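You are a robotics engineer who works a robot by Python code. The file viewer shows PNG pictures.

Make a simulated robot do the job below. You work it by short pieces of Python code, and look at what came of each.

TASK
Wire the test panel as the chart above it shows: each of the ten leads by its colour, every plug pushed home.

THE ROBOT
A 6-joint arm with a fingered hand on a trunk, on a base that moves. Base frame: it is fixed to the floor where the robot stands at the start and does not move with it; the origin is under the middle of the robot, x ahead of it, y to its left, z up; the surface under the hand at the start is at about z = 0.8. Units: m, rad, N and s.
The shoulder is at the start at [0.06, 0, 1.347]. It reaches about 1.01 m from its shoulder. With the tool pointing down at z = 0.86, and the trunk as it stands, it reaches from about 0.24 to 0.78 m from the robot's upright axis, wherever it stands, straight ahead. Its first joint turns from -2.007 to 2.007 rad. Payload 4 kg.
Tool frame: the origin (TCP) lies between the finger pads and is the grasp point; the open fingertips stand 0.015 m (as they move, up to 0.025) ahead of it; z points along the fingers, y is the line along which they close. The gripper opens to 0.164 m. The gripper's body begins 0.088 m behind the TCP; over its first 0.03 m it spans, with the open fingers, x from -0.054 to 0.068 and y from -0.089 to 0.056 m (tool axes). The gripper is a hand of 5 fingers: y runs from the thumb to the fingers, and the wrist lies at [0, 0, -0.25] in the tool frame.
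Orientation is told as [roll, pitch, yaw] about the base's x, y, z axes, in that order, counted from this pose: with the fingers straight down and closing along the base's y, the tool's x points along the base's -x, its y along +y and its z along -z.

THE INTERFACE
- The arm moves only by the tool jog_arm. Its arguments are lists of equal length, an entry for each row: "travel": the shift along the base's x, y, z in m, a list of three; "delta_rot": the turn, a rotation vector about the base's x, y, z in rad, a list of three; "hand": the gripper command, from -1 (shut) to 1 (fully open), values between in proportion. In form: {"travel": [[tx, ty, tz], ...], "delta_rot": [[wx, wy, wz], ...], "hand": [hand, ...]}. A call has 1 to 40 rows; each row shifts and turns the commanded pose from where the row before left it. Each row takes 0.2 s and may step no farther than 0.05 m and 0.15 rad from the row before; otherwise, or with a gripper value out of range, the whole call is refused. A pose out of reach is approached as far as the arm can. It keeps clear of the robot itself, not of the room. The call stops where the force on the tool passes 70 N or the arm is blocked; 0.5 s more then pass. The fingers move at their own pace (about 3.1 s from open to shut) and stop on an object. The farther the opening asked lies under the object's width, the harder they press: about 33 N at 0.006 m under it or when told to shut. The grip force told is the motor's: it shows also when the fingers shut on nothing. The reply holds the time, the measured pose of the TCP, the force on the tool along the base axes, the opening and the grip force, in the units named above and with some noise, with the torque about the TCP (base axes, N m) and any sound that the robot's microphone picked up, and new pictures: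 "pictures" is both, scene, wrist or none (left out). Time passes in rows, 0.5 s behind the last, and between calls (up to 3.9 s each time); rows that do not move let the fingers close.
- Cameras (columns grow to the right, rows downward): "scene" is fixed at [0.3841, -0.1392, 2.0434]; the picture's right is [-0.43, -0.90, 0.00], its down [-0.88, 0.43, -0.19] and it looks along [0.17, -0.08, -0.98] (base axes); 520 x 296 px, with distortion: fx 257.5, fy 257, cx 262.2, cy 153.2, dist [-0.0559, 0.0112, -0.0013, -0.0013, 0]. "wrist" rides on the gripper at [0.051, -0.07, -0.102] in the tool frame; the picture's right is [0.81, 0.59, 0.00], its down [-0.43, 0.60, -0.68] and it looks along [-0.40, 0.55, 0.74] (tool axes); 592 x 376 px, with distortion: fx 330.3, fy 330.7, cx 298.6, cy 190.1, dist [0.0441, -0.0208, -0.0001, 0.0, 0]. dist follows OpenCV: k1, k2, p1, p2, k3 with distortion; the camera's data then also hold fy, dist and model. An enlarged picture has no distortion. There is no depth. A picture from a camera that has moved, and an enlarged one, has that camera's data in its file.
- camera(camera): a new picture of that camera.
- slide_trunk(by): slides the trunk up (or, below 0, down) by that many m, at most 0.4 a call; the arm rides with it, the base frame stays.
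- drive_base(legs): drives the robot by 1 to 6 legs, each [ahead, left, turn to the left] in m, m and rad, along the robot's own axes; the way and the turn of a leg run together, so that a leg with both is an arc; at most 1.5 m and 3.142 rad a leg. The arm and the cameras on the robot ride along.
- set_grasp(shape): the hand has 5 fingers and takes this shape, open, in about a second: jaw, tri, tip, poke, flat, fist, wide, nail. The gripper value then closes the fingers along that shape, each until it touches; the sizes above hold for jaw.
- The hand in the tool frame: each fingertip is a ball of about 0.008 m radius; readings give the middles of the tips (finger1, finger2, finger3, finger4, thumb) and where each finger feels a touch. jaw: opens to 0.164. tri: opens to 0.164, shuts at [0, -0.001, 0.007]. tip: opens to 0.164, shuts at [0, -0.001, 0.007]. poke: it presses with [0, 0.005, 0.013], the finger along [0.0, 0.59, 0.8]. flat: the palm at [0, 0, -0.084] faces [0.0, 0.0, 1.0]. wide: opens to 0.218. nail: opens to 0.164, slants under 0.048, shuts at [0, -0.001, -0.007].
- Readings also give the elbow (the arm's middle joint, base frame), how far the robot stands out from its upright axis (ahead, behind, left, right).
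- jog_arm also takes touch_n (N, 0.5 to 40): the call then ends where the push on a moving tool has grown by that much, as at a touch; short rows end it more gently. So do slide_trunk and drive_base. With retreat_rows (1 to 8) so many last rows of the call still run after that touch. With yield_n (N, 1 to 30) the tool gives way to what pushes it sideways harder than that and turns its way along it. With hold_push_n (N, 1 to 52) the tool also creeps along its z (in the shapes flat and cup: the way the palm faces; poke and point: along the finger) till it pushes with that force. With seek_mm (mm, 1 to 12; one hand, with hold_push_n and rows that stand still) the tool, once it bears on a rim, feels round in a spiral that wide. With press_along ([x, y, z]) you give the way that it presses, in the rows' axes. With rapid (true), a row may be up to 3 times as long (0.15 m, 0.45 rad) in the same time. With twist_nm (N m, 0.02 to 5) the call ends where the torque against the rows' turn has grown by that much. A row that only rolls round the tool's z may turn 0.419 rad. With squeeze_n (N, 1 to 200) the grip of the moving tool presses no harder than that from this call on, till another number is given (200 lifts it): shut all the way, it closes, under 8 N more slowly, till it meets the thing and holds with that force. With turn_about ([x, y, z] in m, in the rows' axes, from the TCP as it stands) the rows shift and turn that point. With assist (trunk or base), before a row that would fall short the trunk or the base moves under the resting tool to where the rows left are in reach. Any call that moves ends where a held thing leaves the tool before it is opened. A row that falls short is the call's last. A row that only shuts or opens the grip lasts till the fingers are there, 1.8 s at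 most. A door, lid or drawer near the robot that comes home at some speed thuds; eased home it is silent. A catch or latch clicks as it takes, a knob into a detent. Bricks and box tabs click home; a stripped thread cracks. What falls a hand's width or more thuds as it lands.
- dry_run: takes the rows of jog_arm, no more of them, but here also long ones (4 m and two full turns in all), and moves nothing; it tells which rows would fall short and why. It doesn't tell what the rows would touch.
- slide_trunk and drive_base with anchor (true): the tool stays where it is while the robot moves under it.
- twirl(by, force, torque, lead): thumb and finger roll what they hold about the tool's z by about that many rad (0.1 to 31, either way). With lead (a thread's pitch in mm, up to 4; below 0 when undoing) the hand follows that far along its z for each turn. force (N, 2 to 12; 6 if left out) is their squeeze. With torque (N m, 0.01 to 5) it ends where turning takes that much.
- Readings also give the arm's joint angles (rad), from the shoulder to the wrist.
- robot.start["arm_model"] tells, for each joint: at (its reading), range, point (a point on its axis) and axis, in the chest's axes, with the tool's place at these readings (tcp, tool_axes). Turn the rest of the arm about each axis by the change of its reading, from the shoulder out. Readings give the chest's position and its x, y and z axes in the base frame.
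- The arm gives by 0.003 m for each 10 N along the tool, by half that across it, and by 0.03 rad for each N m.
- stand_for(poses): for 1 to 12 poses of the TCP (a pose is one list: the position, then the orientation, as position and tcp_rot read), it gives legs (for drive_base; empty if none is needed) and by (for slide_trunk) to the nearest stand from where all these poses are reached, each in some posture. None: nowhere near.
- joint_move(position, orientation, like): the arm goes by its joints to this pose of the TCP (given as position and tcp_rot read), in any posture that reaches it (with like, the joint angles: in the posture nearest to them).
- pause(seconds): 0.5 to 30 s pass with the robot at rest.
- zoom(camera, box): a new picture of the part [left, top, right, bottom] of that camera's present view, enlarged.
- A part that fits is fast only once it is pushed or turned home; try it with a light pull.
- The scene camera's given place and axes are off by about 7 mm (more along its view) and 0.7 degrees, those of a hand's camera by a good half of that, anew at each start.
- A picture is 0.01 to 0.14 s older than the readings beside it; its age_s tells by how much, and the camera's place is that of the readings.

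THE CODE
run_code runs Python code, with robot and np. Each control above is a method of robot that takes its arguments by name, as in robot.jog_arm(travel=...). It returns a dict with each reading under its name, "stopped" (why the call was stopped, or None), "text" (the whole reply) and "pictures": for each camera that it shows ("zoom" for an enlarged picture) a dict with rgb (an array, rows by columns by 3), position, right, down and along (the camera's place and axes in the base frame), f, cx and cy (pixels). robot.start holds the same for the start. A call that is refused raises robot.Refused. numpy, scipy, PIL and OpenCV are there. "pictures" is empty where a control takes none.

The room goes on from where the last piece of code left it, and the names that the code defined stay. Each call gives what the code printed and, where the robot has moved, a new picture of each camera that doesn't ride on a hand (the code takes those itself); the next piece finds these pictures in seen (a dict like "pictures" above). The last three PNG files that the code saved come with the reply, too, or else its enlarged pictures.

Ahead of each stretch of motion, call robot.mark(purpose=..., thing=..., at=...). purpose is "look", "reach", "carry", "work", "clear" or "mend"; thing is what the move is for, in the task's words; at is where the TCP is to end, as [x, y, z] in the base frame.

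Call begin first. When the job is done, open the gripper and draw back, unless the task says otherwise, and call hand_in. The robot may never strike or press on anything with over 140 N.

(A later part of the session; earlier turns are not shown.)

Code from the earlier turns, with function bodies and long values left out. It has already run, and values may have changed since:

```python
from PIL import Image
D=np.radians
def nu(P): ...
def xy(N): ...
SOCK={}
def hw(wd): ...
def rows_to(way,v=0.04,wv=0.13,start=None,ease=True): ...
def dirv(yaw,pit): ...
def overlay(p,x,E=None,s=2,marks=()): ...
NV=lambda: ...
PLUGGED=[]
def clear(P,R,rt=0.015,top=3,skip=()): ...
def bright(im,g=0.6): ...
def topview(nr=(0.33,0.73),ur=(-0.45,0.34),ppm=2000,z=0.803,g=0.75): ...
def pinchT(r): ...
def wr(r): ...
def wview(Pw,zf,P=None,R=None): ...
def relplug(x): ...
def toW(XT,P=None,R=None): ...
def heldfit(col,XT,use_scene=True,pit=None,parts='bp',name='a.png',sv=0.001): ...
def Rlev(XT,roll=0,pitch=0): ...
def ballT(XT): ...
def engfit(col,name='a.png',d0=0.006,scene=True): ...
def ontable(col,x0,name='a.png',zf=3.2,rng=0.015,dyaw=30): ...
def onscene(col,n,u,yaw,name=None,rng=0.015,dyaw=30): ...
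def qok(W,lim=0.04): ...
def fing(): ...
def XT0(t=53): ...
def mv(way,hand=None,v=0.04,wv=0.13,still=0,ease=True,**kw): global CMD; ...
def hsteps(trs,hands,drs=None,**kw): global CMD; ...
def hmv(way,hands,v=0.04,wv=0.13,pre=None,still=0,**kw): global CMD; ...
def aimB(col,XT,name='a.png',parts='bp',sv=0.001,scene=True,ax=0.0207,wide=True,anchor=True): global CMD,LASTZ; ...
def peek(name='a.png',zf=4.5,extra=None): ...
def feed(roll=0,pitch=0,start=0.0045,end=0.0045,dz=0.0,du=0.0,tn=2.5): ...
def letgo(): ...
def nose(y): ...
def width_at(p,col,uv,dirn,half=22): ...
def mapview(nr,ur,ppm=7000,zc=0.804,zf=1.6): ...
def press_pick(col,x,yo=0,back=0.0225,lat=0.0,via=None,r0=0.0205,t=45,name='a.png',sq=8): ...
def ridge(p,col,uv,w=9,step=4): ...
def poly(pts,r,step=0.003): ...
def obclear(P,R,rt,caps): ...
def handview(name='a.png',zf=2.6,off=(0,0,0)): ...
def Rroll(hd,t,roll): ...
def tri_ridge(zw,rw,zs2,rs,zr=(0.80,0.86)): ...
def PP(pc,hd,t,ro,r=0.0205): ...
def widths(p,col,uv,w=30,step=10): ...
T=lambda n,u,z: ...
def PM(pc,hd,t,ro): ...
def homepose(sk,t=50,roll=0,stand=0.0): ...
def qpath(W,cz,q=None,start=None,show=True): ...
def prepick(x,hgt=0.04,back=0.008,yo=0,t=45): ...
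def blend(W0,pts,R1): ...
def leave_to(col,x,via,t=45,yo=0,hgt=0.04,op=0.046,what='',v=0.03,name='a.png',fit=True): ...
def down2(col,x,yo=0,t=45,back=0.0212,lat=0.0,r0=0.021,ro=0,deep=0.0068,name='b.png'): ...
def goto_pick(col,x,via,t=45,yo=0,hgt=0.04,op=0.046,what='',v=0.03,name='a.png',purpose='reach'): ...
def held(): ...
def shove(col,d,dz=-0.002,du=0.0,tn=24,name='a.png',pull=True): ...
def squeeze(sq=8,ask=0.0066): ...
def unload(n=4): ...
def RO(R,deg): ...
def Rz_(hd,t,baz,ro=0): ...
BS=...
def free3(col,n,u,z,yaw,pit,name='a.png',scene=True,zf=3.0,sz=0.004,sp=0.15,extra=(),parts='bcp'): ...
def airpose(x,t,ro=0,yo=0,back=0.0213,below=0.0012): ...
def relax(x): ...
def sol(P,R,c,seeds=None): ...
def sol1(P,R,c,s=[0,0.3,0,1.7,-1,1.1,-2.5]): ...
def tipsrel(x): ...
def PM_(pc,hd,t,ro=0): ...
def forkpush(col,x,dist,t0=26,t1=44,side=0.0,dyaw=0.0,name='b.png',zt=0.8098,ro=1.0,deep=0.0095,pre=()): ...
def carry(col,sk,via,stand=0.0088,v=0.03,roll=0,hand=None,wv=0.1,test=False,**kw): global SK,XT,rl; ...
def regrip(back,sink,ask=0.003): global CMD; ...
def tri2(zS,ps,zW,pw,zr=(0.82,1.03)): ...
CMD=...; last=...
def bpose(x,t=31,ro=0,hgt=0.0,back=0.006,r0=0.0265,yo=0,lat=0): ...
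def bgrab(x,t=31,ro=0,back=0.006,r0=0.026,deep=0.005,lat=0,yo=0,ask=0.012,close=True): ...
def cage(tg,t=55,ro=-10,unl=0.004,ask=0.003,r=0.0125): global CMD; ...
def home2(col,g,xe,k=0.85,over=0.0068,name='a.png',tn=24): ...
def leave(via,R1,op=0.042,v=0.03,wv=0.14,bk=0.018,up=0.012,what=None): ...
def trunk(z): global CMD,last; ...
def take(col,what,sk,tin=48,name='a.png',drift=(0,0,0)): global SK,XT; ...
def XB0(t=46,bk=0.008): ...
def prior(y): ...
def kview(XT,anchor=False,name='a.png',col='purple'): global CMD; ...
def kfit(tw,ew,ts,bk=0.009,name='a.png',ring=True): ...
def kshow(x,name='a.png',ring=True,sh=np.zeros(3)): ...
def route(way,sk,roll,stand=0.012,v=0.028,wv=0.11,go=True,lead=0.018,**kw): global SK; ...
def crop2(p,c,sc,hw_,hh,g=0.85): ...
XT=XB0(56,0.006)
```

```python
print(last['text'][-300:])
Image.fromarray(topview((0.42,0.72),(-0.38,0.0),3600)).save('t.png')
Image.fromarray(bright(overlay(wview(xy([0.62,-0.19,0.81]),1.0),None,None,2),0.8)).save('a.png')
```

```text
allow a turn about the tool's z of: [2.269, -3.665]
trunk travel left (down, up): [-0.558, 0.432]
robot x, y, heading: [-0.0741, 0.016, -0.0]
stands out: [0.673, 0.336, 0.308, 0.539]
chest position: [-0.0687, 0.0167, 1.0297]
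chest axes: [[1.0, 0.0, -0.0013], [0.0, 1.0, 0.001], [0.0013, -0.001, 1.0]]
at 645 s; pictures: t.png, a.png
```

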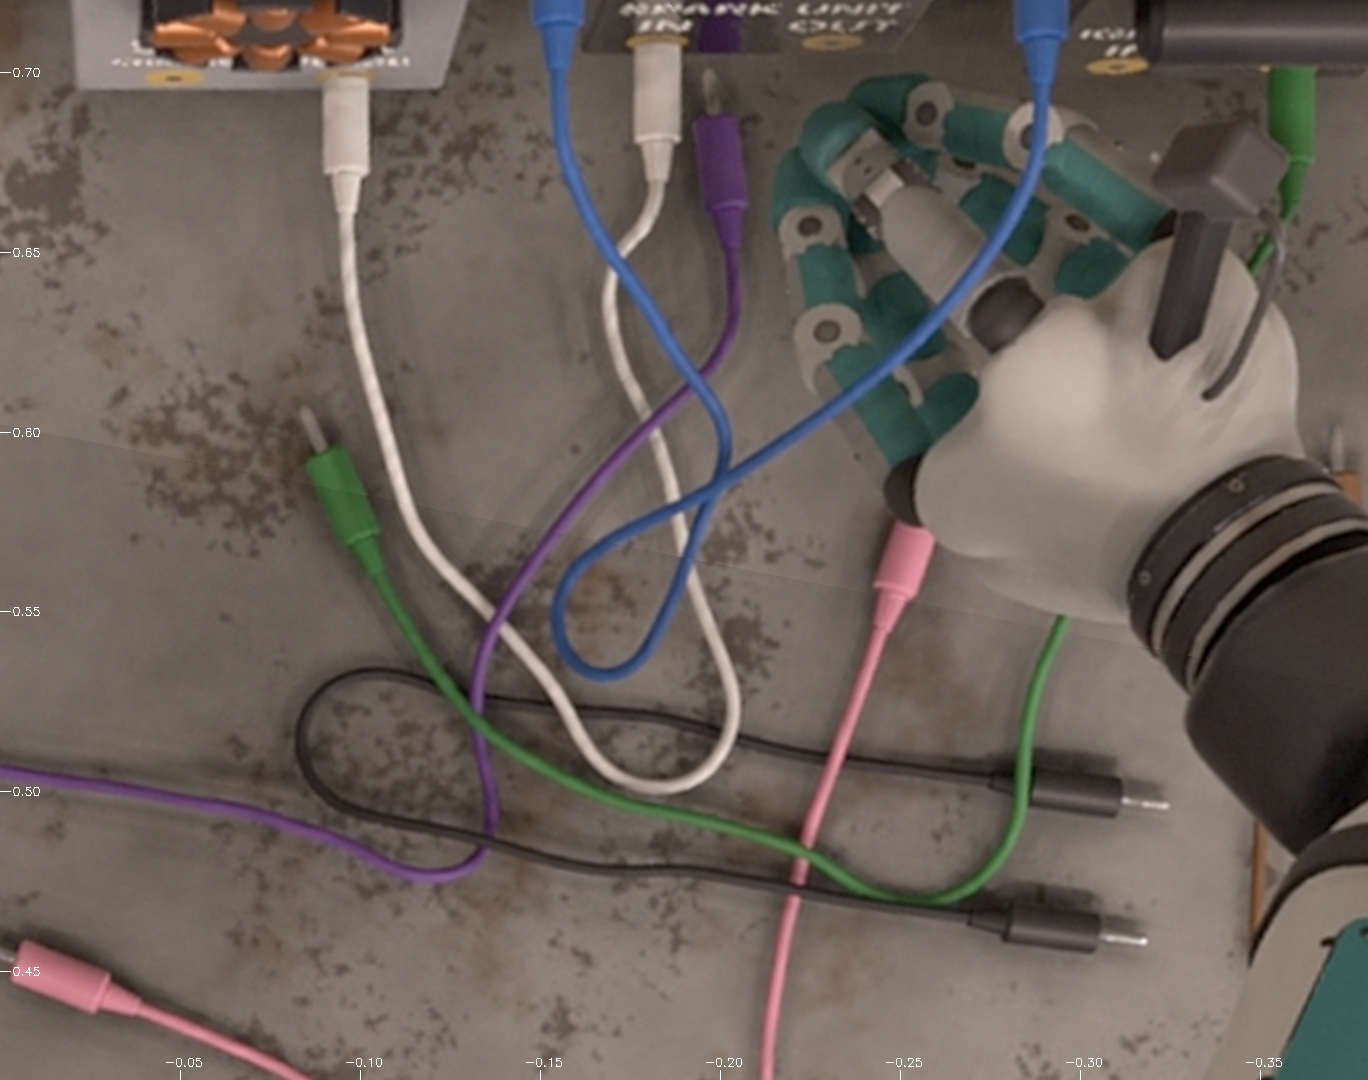

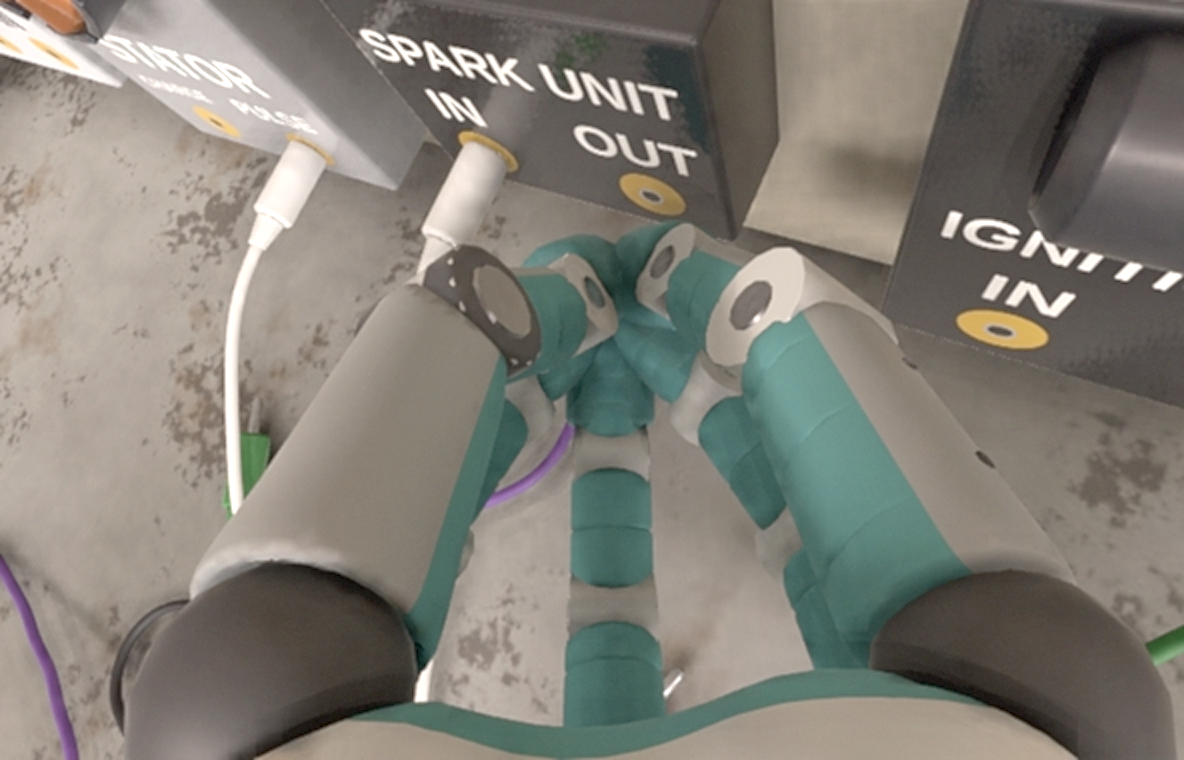

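```python
xv,i1=onscene('purple',0.675,-0.200,5,'a.png',rng=0.005,dyaw=10)
WC=poly([[0.658,-0.175,0.866],[0.645,-0.172,0.861],[0.636,-0.164,0.85],[0.625,-0.164,0.832],[0.61,-0.175,0.812],[0.59,-0.184,0.803]],0.002)
a=dirv(xv[3],0)
for bk in (0.024,0.030):
  for hd,t,ro in ((3,44,0),(3,44,10),(15,44,0),(15,44,10),(25,44,8),(15,38,10),(15,38,16)):
    pp=nu(xv[:3]-a*bk); pp[2]=0.8085+0.0002*ro; P,R=PP(pp,hd,t,ro,0.017); print(bk,hd,t,ro,clear(P,R,0.017,2,skip=('table',)),obclear(P,R,0.017,WC),obclear(P,R,0.017,BS))
```

```text
purple nu [ 0.6738 -0.1998  0.8065] yaw 7.4 [73] 0.24 [0.2 0.1 0.4 0.4 1.7]
0.024 3 44 0 [(5.4, 'plug_spaI', 'f5.1'), (9.9, 'spa', 'f1.1')] (-5.5, 'f4.1') (-15.9, 'wrist')
0.024 3 44 10 [(-0.0, 'plug_spaI', 'f5.1'), (9.5, 'spa', 'f1.1')] (-9.7, 'f5.1') (-0.2, 'wrist')
0.024 15 44 0 [(6.4, 'plug_spaI', 'f1.1'), (10.7, 'spa', 'f1.1')] (-11.3, 'f5.1') (-2.0, 'wrist')
0.024 15 44 10 [(4.5, 'plug_spaI', 'f5.1'), (8.6, 'spa', 'f1.1')] (-8.1, 'f5.1') (8.3, 'palm')
0.024 25 44 8 [(8.6, 'plug_spaI', 'f1.1'), (9.4, 'spa', 'f1.1')] (-4.1, 'f5.1') (14.3, 'palm')
0.024 15 38 10 [(2.0, 'plug_spaI', 'f5.1'), (4.3, 'spa', 'f1.1')] (-11.3, 'f5.1') (0.9, 'wrist')
0.024 15 38 16 [(-1.5, 'plug_spaI', 'f5.1'), (3.2, 'spa', 'f1.1')] (-8.0, 'f5.1') (12.2, 'wrist')
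0.03 3 44 0 [(9.7, 'plug_spaI', 'f5.1'), (15.9, 'spa', 'f1.1')] (-9.4, 'f5.1') (-10.9, 'wrist')
0.03 3 44 10 [(4.3, 'plug_spaI', 'f5.1'), (15.5, 'spa', 'f1.1')] (-9.0, 'f5.1') (-1.7, 'palm')
0.03 15 44 0 [(7.2, 'plug_spaI', 'f1.1'), (16.6, 'spa', 'f1.1')] (-8.2, 'f5.1') (-1.4, 'palm')
0.03 15 44 10 [(9.6, 'plug_spaI', 'f5.1'), (14.6, 'spa', 'f1.1')] (-4.2, 'f5.1') (7.0, 'palm')
0.03 25 44 8 [(9.4, 'plug_spaI', 'f1.1'), (15.3, 'spa', 'f1.1')] (-1.4, 'f5.1') (10.2, 'cam')
0.03 15 38 10 [(6.7, 'plug_spaI', 'f5.1'), (10.2, 'spa', 'f1.1')] (-7.1, 'f5.1') (3.8, 'wrist')
0.03 15 38 16 [(3.8, 'plug_spaI', 'f5.1'), (9.1, 'spa', 'f1.1')] (-4.3, 'f5.1') (11.4, 'palm')
at 645 s; pictures: a.png
```

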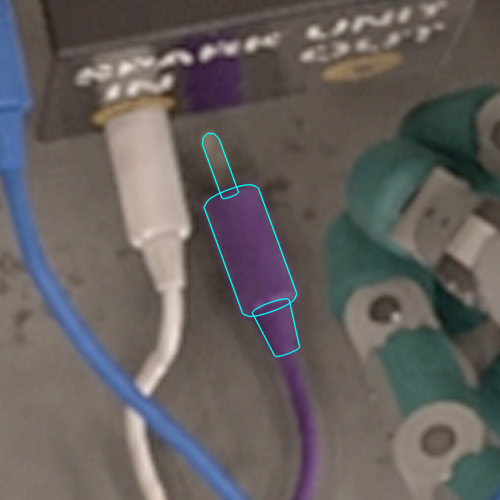

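```python
hd=18; pp=nu(xv[:3]-a*0.0225); pp[2]=0.8085
W=[PP([0.632,-0.228,0.85],8,45,30,0.017),PP([0.636,-0.214,0.828],16,44,10,0.018),PP(pp+[-0.003,-0.001,0.012],hd,44,3,0.0185)]
ps=rows_to(W,0.012,0.1,start=CMD)[2]; print(min(clear(P,R,0.018,1)[0] for P,R in ps),min(obclear(P,R,0.018,BS) for P,R in ps))
if qok(W):
    robot.mark(purpose='mend',thing='purple plug, fallen under the spark unit',at=W[-1][0].tolist())
    hmv(W,[hw(0.008),hw(0.016),hw(wr(0.0185))],v=0.012,wv=0.11)
    x,im=ontable('purple',xv,'a.png',zf=2.6,rng=0.004,dyaw=6); print(relplug(x))
```

```text
(2.9, 'plug_spaI', 'f5.1') (-19.9, 'cam')
t 647.9 nu [ 0.6533 -0.2036  0.8361] err [-1.  -1.   0.2] F [-0.3  0.4  1. ] stop None [] q [0.759, 0.714, 0.0, 1.628, 1.206, 0.611, 0.108]
purple nu [ 0.6741 -0.2007  0.8064] d [ 0.2 -0.9 -0.1] yaw 6.7 pitch -0.7 [30] 0.15 [0.2 0.1 0.4 0.5 1.6]
[-26.   -0.5  14.5]
at 648 s; pictures: scene, a.png
```

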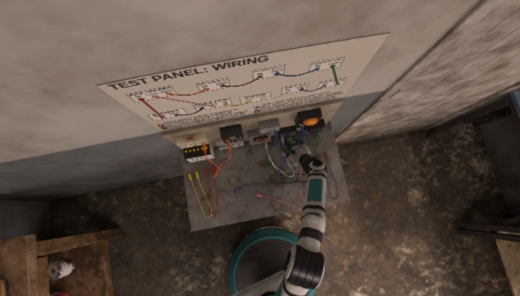

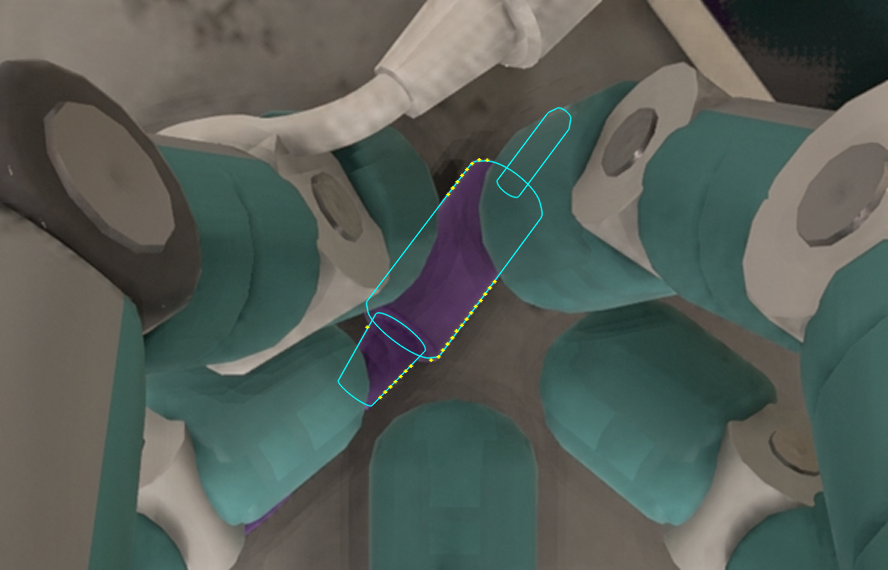

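```python
Image.fromarray(topview((0.46,0.74),(-0.36,-0.04),3800)).save('t.png')
```

```text
at 648 s; pictures: t.png
```

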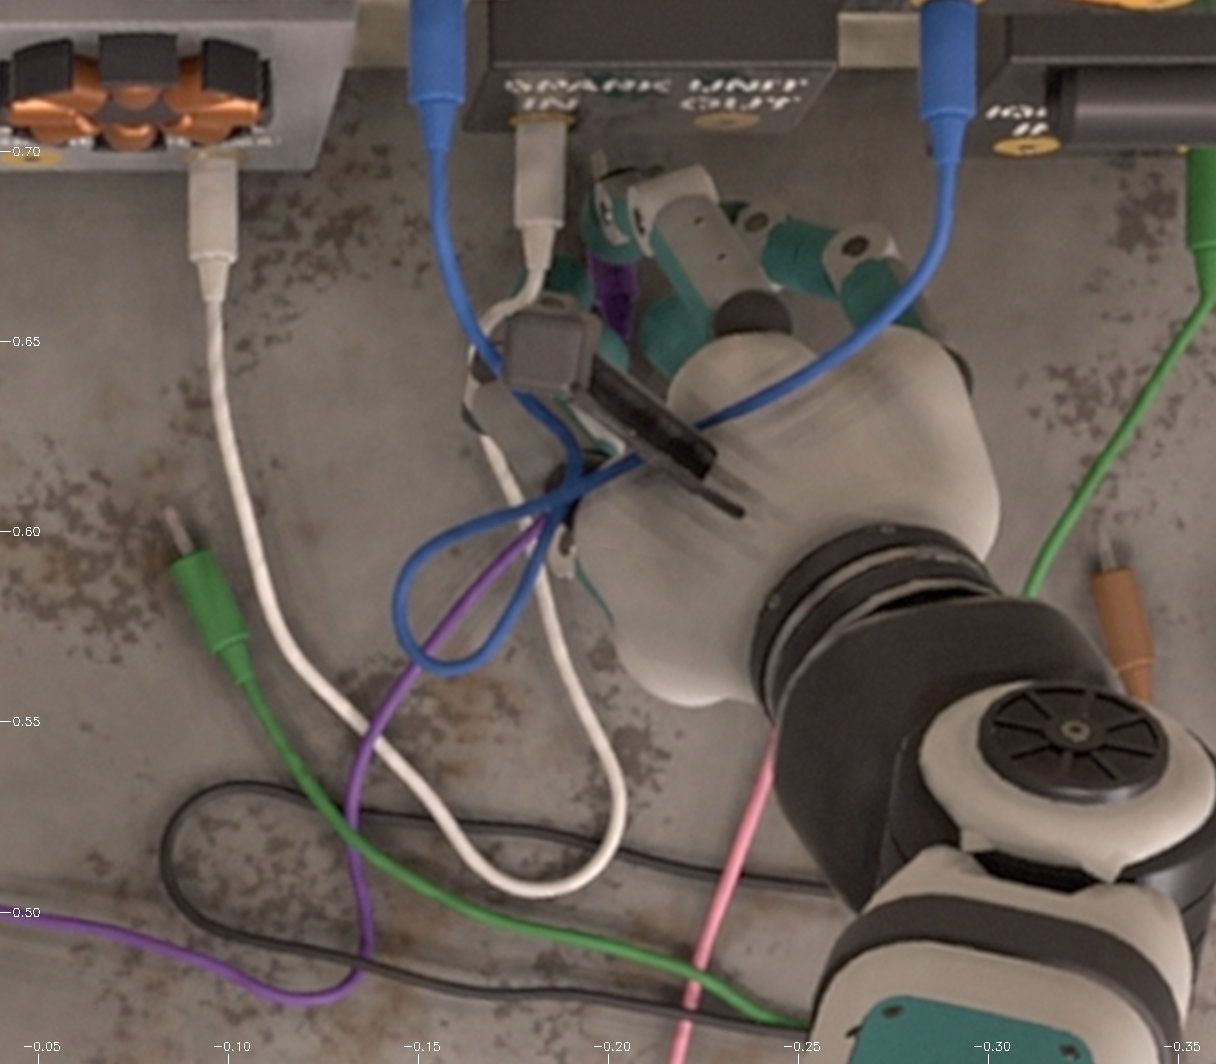

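```python
ok,x1=down2('purple',x,yo=D(9),t=44,back=0.0212,r0=0.019,ro=1,deep=0.0078); tipsrel(x1); print(clear(*CMD,0.018,2,skip=('table',)))
```

```text
t 650.3 nu [ 0.6577 -0.2028  0.8207] F [-2.6 -1.2  9.7] stop None []
r [18.9 18.3 16.4 15.8 18.7] z [6.2 6.5 5.6 4.9 6.8] pair gap 21.4 w 0.0221 g 0.1 touch(fwd,left,up) 3:[-0.8 -9.2 -9.1] 4:[-1.4 11.  -9.2]
purple nu [ 0.6733 -0.2003  0.8064] d [-0.7  0.4  0. ] yaw 9.7 pitch -1.0 [27] 0.14 [0.2 0.2 0.4 0.7 1.5]
rel [-20.8  -0.7   2.2] Fz 9.7
1 [ 1.6  0.7 23. ] z 829.4
2 [ -5.3 -16.   13.6] z 820.2
3 [-19.4 -11.3   1.5] z 808.2
4 [-22.2   9.9   2.2] z 809.0
5 [-9.1 18.8 13.6] z 820.1
[(7.2, 'spa', 'f1.1'), (7.7, 'plug_spaI', 'f1.1')]
at 650 s; pictures: scene, b.png
```

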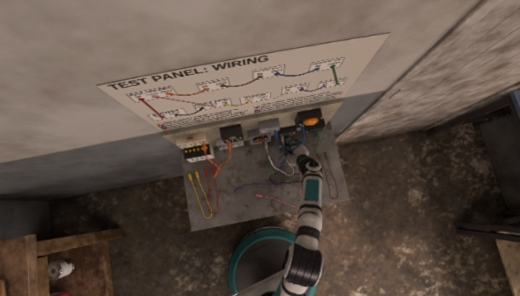

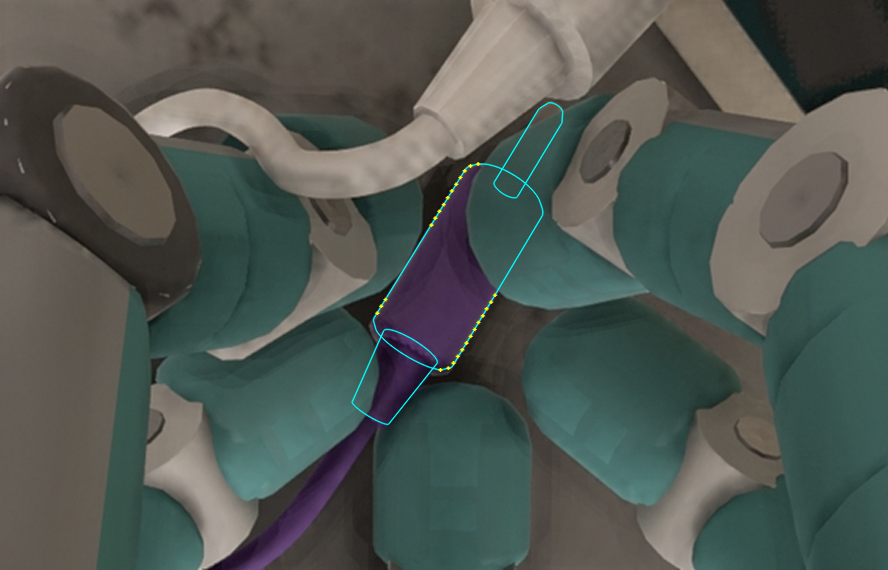

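```python
hsteps([[0,0,-0.002],[0,0,-0.0002],[0,0,0.0002]],[hw(0.0066)]*3,squeeze_n=8); fing()
SK='spaO'; robot.mark(purpose='carry',thing='purple plug to spark unit OUT',at=(SOCK[SK]-NV()*0.05).tolist())
tr=[[0,0,0.001],[0,0,0.002],xy([-0.003,0,0.003]),xy([-0.008,-0.002,0.003]),xy([-0.012,-0.005,0.003]),xy([-0.011,-0.006,0.004]),xy([-0.006,-0.003,0.003])]
hsteps(tr,[hw(0.003)]*len(tr),squeeze_n=8); fing(); held()
XT=heldfit('purple',XT0(46),True,name='a.png'); print('in-hand pitch',round(np.degrees(np.arcsin(XT[5])),1))
Image.fromarray(topview((0.46,0.74),(-0.36,-0.04),3400)).save('t.png')
```

```text
t 651.3 nu [ 0.6578 -0.2021  0.8168] F [-1.3 -1.6  5.2] stop None []
r [ 9.7 10.4 10.9 10.5 12.4] z [4.2 5.4 4.1 5.  4.9] pair gap 15.9 w 0.012 g 8.3 touch(fwd,left,up) 3:[ 4.  -6.9  0.9] 4:[-19.3  17.8 -10. ]
t 653.2 nu [ 0.62   -0.2169  0.8331] F [-0.1 -0.  -0.4] stop None []
r [ 9.7 10.8 10.7 11.5 12.4] z [4.2 6.8 5.6 4.7 4.9] pair gap 16.4 w 0.0114 g 7.6 touch(fwd,left,up) 3:[ 2.5 -5.4  1.6] 4:[1.3 6.5 0.2]
held: yaw 16.0 pitch -4.2 pinch [-19.9  -0.4   0.8] [37, 40] 0.31 [0.3 0.2 0.7 0.4 0.8] [ 0.4  0.9 -0. ]
in-hand pitch 48.3
at 657 s; pictures: scene, a.png, t.png
```

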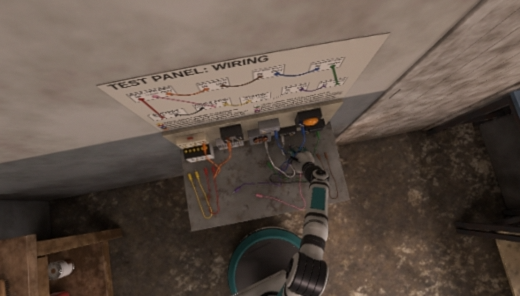

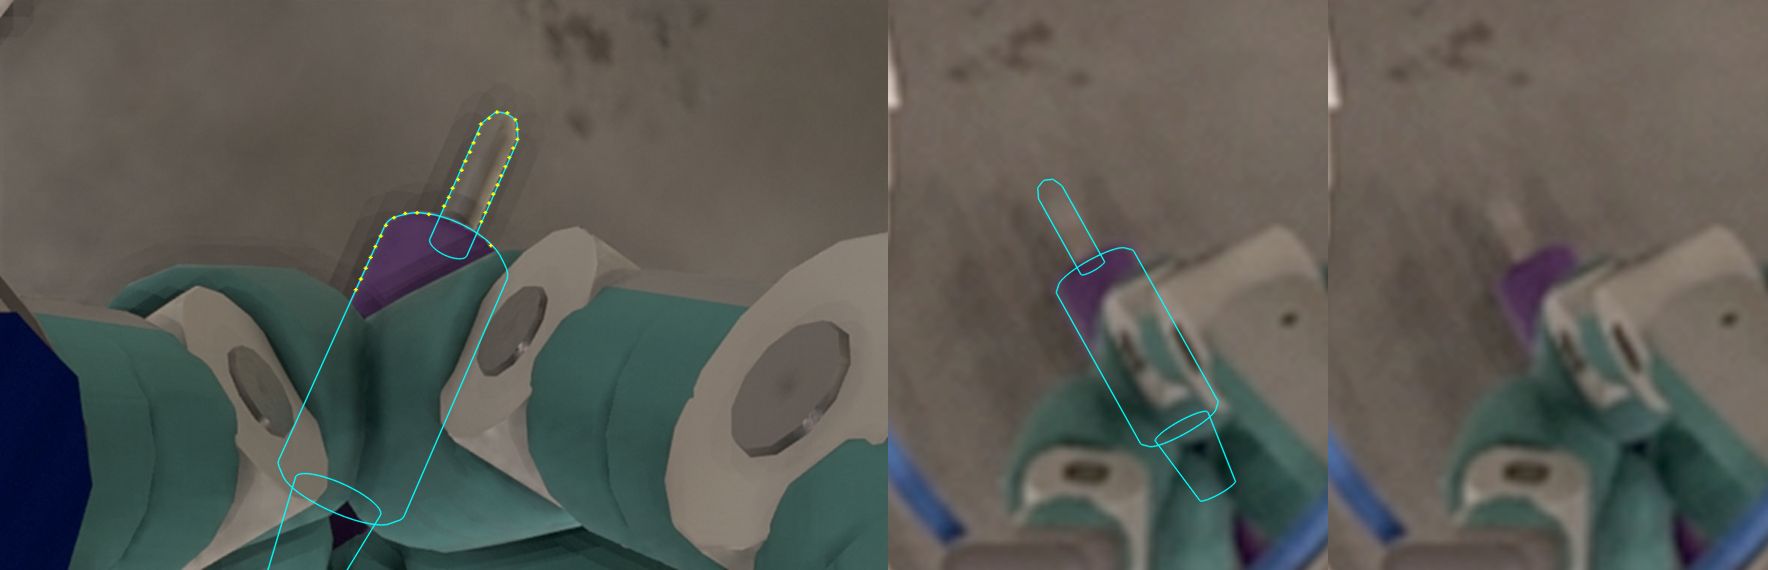

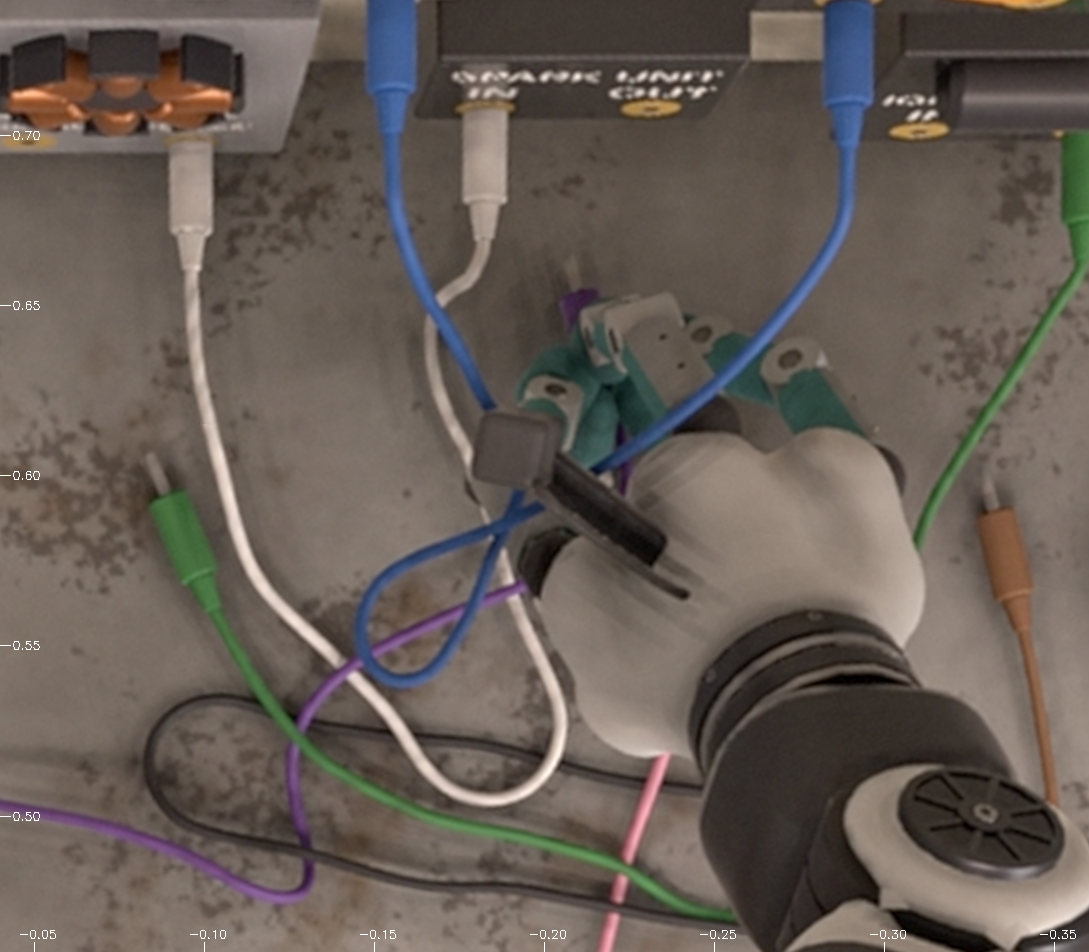

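```python
way=[([0.603,-0.224,0.85],12,45,5),([0.595,-0.227,0.872],6,46,22),([0.603,-0.226,0.872],1,48,42)]
if route(way,'spaO',42,0.0095,v=0.016,wv=0.1,lead=0.012): XT,rl=aimB('purple',XT)
else: XT1,rl=aimB('purple',XT)
```

```text
clear (26.7, 'cyl', 'f1.2') blue (3.9, 'f5.2') orange (227.6, 'cam') in [(14.4, 'plug_lampI', 'cam'), (15.7, 'cyl', 'f1.2')]
t 661.8 nu [ 0.6396 -0.2292  0.8719] err [-0.6 -1.6 -1.4] F [0.3 0.2 0. ] stop None []
r [ 9.7 10.8 10.7 11.5 12.4] z [4.2 6.8 5.6 4.7 4.9] pair gap 16.4 w 0.0114 g 8.0 touch(fwd,left,up) 3:[ 3.4 -5.6  0.2] 4:[2.  5.7 0.6]
cands [(np.float64(34.0), [1.0, 2.8]), (np.float64(33.2), [0.7, 3.9]), (np.float64(33.2), [0.9, 3.6]), (np.float64(33.1), [1.0, 3.5]), (np.float64(33.1), [1.0, 3.5])]
ring [ 0.5 -0.2  0.2] 96 scene [ 0.2 -0.   0.1] 0.93 | ball rel [-8.8  0.9 -3. ] yaw 0.7 pitch 1.1 pinch [-21.4  -1.6   3.4] [40, 56] 0.46 [0.2 0.1 0.4 0.4 0.8] sh [-0.1  0.2 -0.1]
at 662 s; pictures: scene, a.png
```

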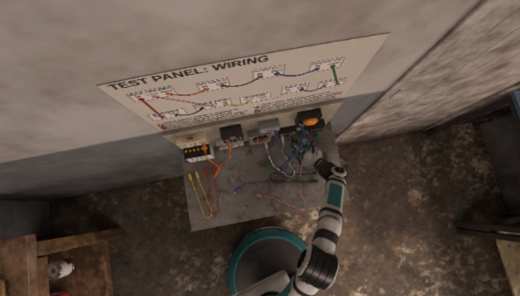

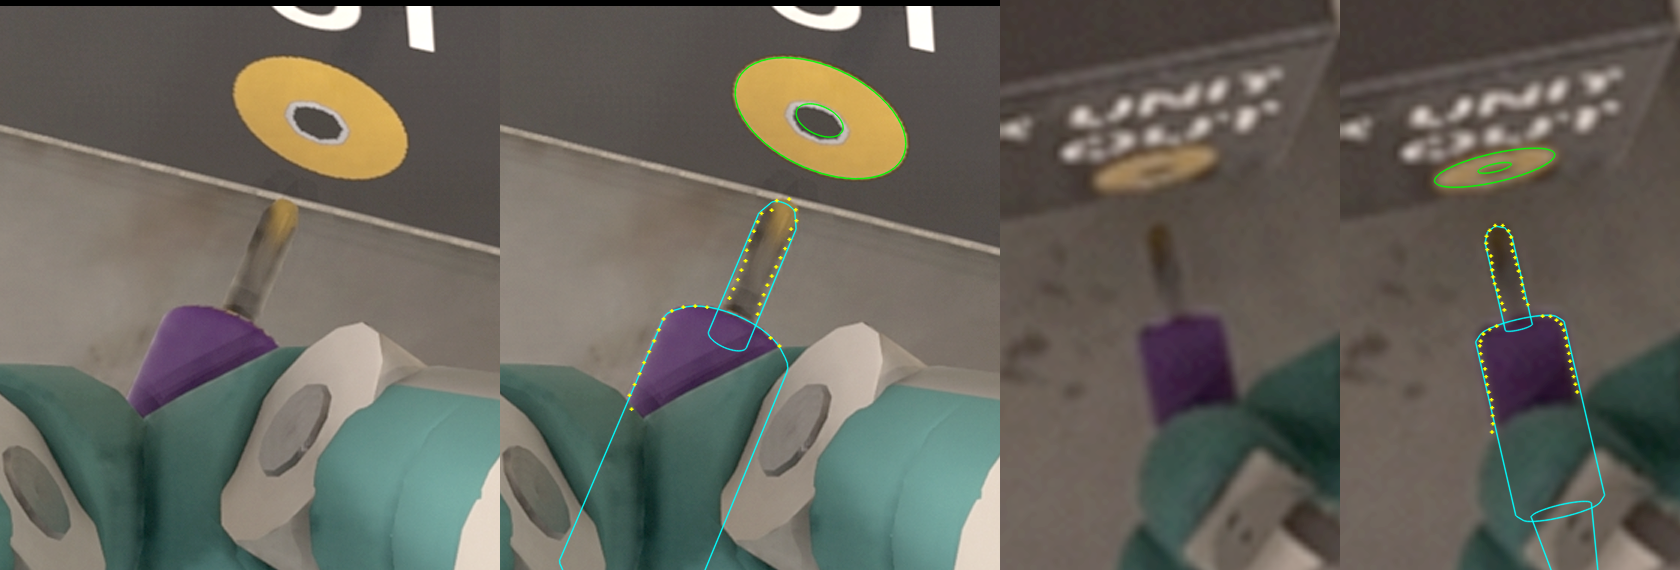

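```python
def near(roll,stand=0.0042,pitch=0):
    Ri=Rlev(XT,D(roll),D(pitch)); t0=SOCK[SK]-NV()*stand-Ri@ballT(XT); mv([(t0,Ri)],v=0.004,wv=0.04,ease=False,still=1); fing()
robot.mark(purpose='work',thing='purple plug into spark unit OUT',at=(CMD[0]+NV()*0.022).tolist())
near(42); XT,rl=aimB('purple',XT,wide=False)
```

```text
t 662.9 nu [ 0.6436 -0.2289  0.8767] err [-0.5 -0.4  0.3] F [-0.7 -0.1  0.4] stop None []
r [ 9.7 10.8 10.7 11.5 12.4] z [4.2 6.8 5.6 4.7 4.9] pair gap 16.4 w 0.0114 g 8.3 touch(fwd,left,up) 3:[ 3.3 -6.4 -0.6] 4:[1.7 6.2 1.2]
cands [(np.float64(36.3), [-0.7, 1.3])]
ring [-0.1 -0.6 -0.3] 86 scene [0.2 0.2 0. ] 0.85 | ball rel [-4.6 -0.2  1.5] yaw -0.9 pitch 1.1 pinch [-21.   -1.7   3.2] [39, 56] 0.31 [0.2 0.1 0.4 0.4 0.8] sh [-0.1  0.2 -0. ]
at 663 s; pictures: scene, a.png
```

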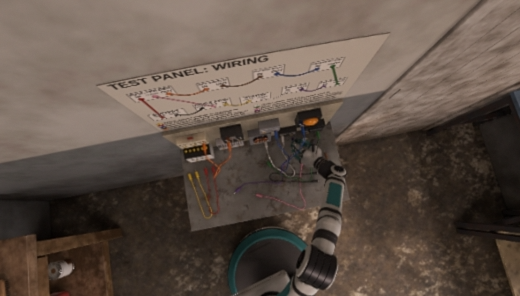

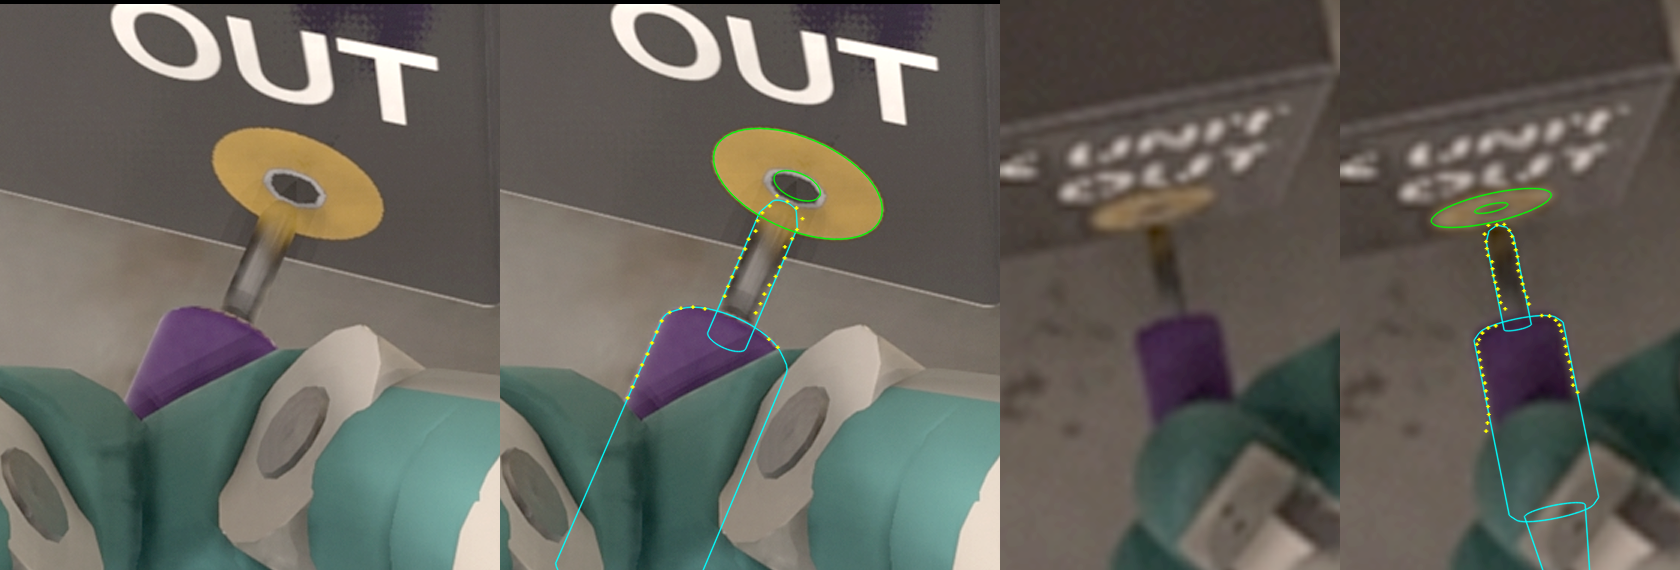

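```python
def tipin(rl,to=0.0005,k=0.8):
    d=xy([0,-rl[1]*k,-rl[2]*k]); L=to-rl[0]
    mv([(CMD[0]+d+NV()*0.0008,CMD[1]),(CMD[0]+d+NV()*L,CMD[1])],v=0.0014,ease=False); fing()
tipin(rl,0.0003,0.75); peek('a.png')
```

```text
t 666.0 nu [ 0.6477 -0.2284  0.8762] err [-1.1 -0.5  0.6] F [-0.6  0.2 -1.5] stop None []
r [ 9.7 10.8 10.7 11.5 12.4] z [4.2 6.8 5.6 4.7 4.9] pair gap 16.4 w 0.0114 g 7.9 touch(fwd,left,up) 3:[ 3.  -5.5  0.4] 4:[1.9 5.4 0.9]
at 666 s; pictures: scene, a.png
```

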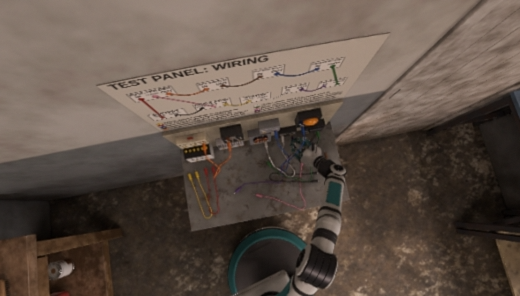

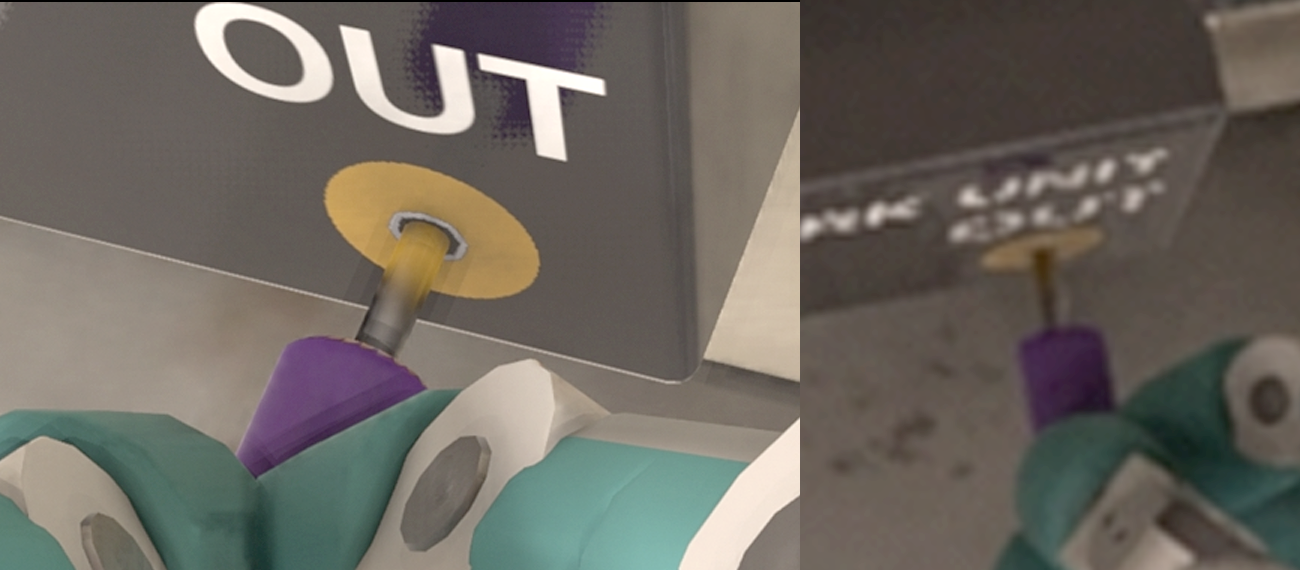

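```python
import inspect
peek('a.png'); fing(); print(nu(CMD[0]),last['contact_force'],last['joint angles'])
```

```text
r [ 9.7 10.8 10.7 11.5 12.4] z [4.2 6.8 5.6 4.7 4.9] pair gap 16.4 w 0.0114 g 7.9 touch(fwd,left,up) 3:[ 3.  -5.5  0.4] 4:[1.9 5.4 0.9]
[ 0.6484 -0.2281  0.8759] [-0.5, 0.3, -1.5] [0.887, 0.764, 0.0, 1.569, 1.401, 0.929, 0.613]
at 668 s; pictures: a.png
```

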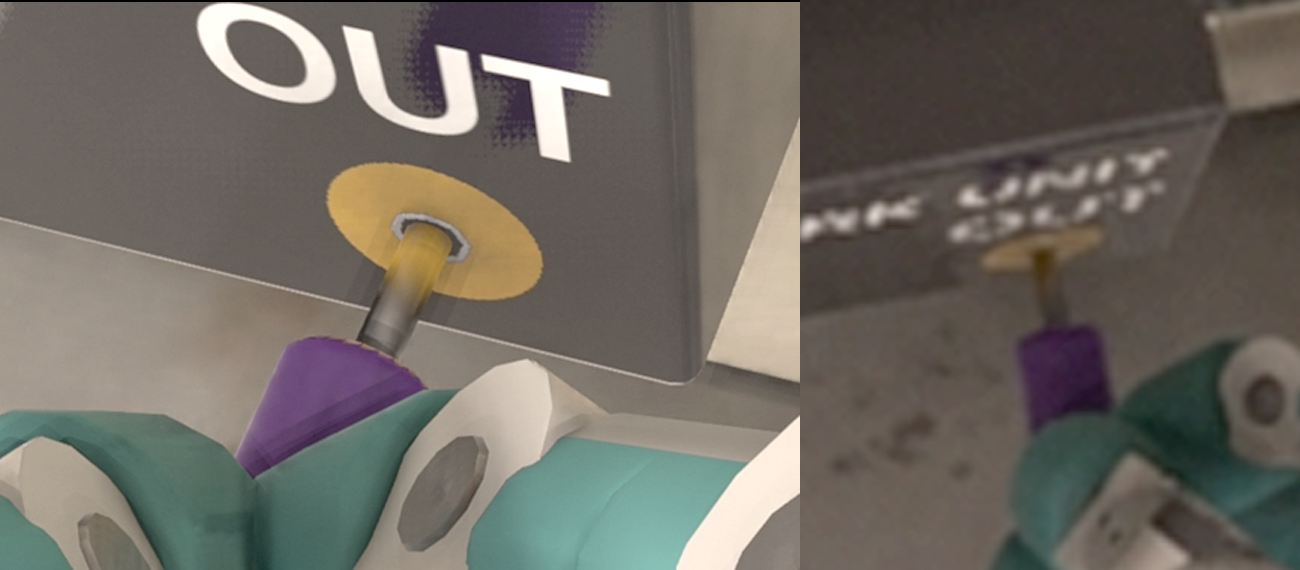

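```python
robot.mark(purpose='work',thing='purple plug into spark unit OUT',at=(CMD[0]+NV()*0.015).tolist())
mv([(CMD[0]+NV()*0.006,CMD[1])],v=0.0015,ease=False); fing()
g,xe=engfit('purple','a.png',0.007)
```

```text
t 669.6 nu [ 0.6537 -0.2282  0.8758] err [-0.8 -0.1 -0.1] F [-3.  -0.1  0.5] stop None []
r [ 9.7 10.8 11.9 11.5 12.4] z [4.2 6.8 5.1 4.7 4.9] pair gap 16.6 w 0.0114 g 7.6 touch(fwd,left,up) 3:[ 3.3 -4.8 -0.5] 4:[ 2.9  4.9 -0.1]
gap 7.3 yaw -2.0 pitch -0.2 pinch rel [-41.1  -0.8   2.6] ring [-0.1 -0.3 -0.1] 86 [13, 26] [0.3 0.2 0.6 0.9 1.7]
at 670 s; pictures: scene, a.png
```

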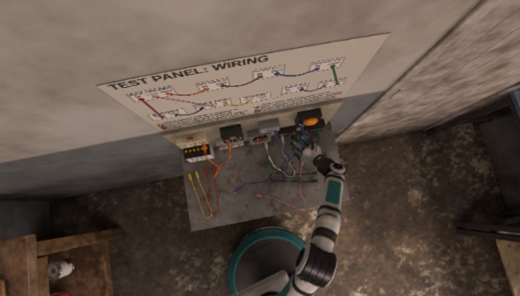

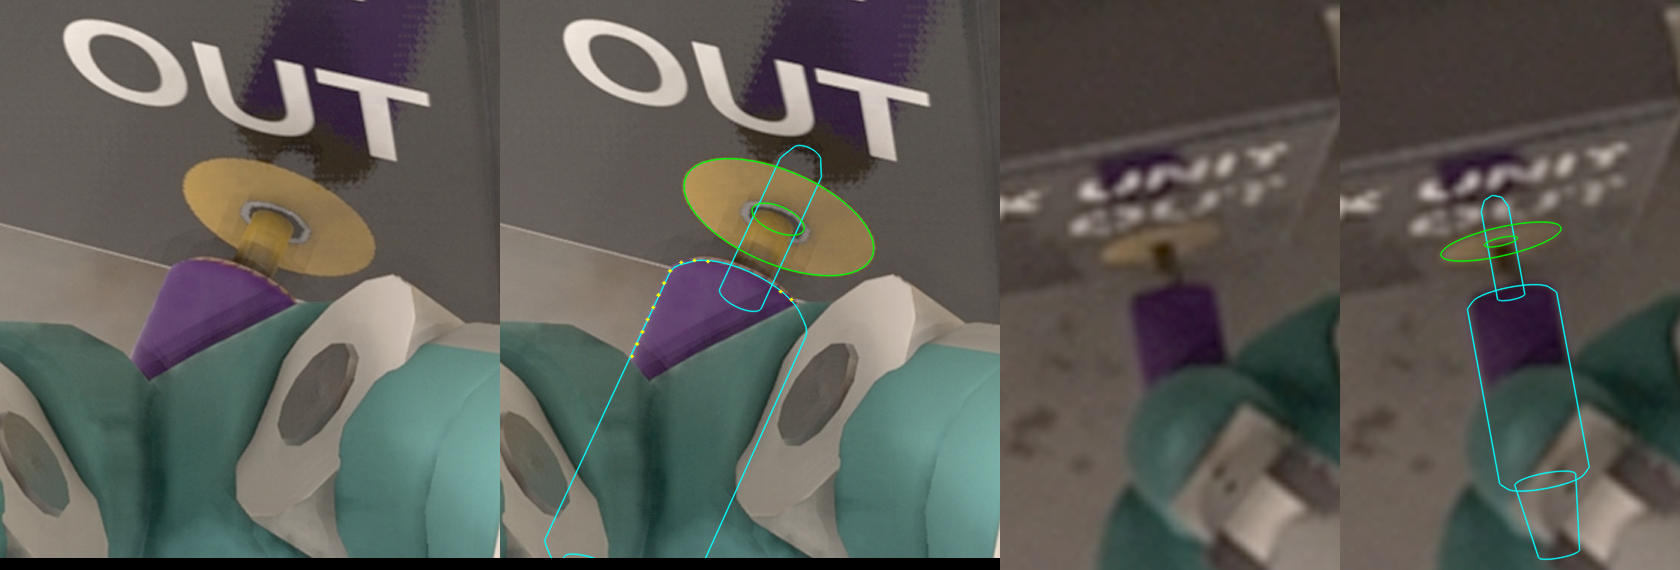

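```python
tg=np.array([-0.0398,0.0025,-0.0032])
R=Rroll(0,55,42); P=SOCK[SK]+xy(tg)-R@pinchT(0.0125)
print(clear(P,R,0.0175,3),clear(P+NV()*0.0095,R,0.0125,3),obclear(P,R,0.0175,BS),qok([(P,R)]))
ok=cage(tg,t=55,ro=42)
g,xe=engfit('purple','a.png',0.007)
```

```text
[(14.9, 'spa', 'f1.0'), (18.7, 'plug_spaI', 'f4.0'), (19.2, 'cyl', 'f1.2')] [(8.2, 'spa', 'f1.0'), (15.3, 'cyl', 'f1.2'), (17.6, 'plug_lampI', 'cam')] (9.7, 'cam') True
t 674.4 nu [ 0.6542 -0.2275  0.8725] F [-0.6 -0.3  0.4] stop None []
r [10.1  8.5 13.8 16.3 10.8] z [8.9 9.9 6.7 6.  7. ] pair gap 19.2 w 0.0026 g 6.3 touch(fwd,left,up) 3:[ 3.5 -4.9  1.7] 4:[0.9 4.1 2. ]
gap 7.6 yaw -1.2 pitch -0.1 pinch rel [-40.3   2.7  -3.4] ring [ 0.1 -0.2  0. ] 80 [10, 22] [0.3 0.2 0.6 1.  1.8]
at 674 s; pictures: scene, a.png
```

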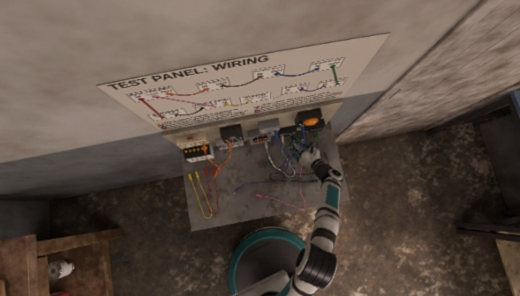

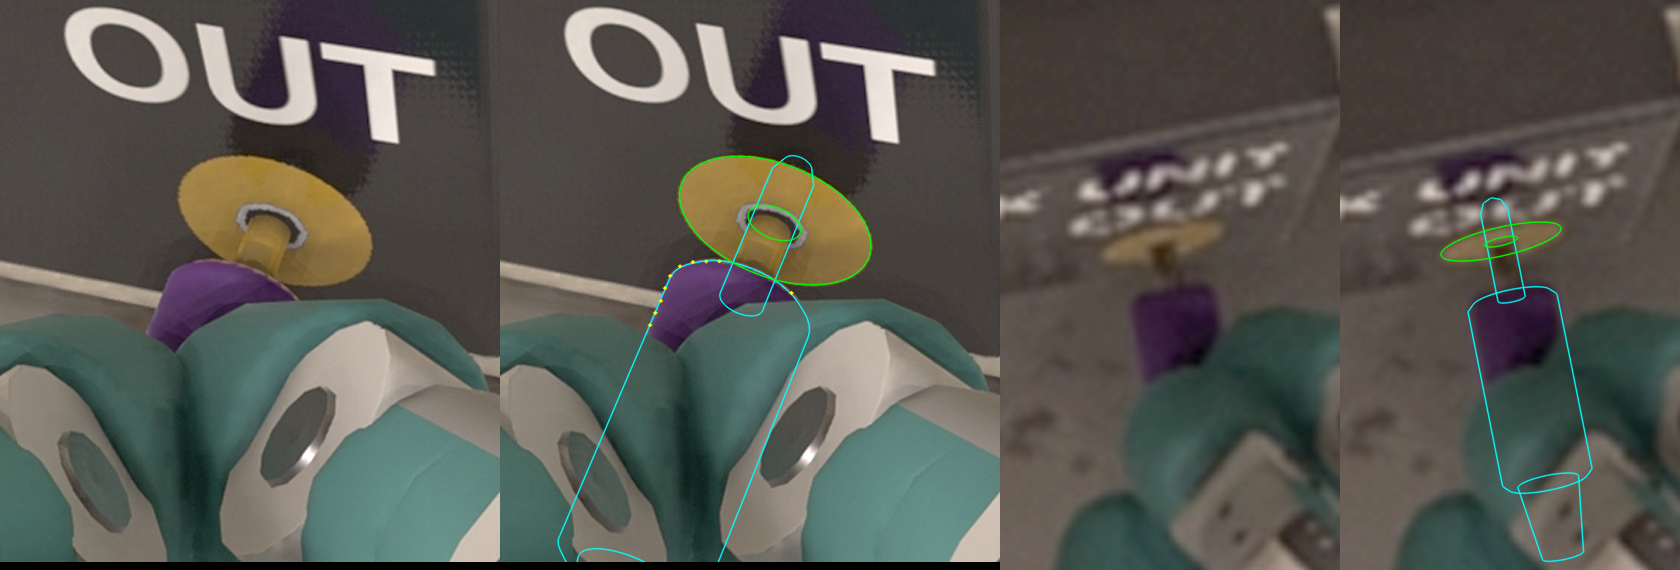

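```python
sn,g,xe=home2('purple',g,xe); print(sn,PLUGGED)
```

```text
t 676.1 nu [ 0.6602 -0.2289  0.8723] err [-8.6 -0.8  0.3] F [-19.6  -3.1   3.2] stop None []
r [ 7.6  7.7 11.4 14.9  8. ] z [8.2 7.6 6.5 6.8 5.8] pair gap 17.1 w 0.0027 g 7.8 touch(fwd,left,up) 3:[ 2.6 -5.8  0.7] 4:[ 0.7  3.7 -0.6]
gap 5.1 yaw -1.4 pitch 0.4 pinch rel [-33.5   1.6  -1.8] ring [ 0.3 -0.3  0. ] 62 [9, 23] [0.3 0.2 0.6 1.1 2. ]
False ['coilE', 'spaI', 'lampI', 'flaO', 'keyI', 'fusO', 'staP']
at 676 s; pictures: scene, a.png
```

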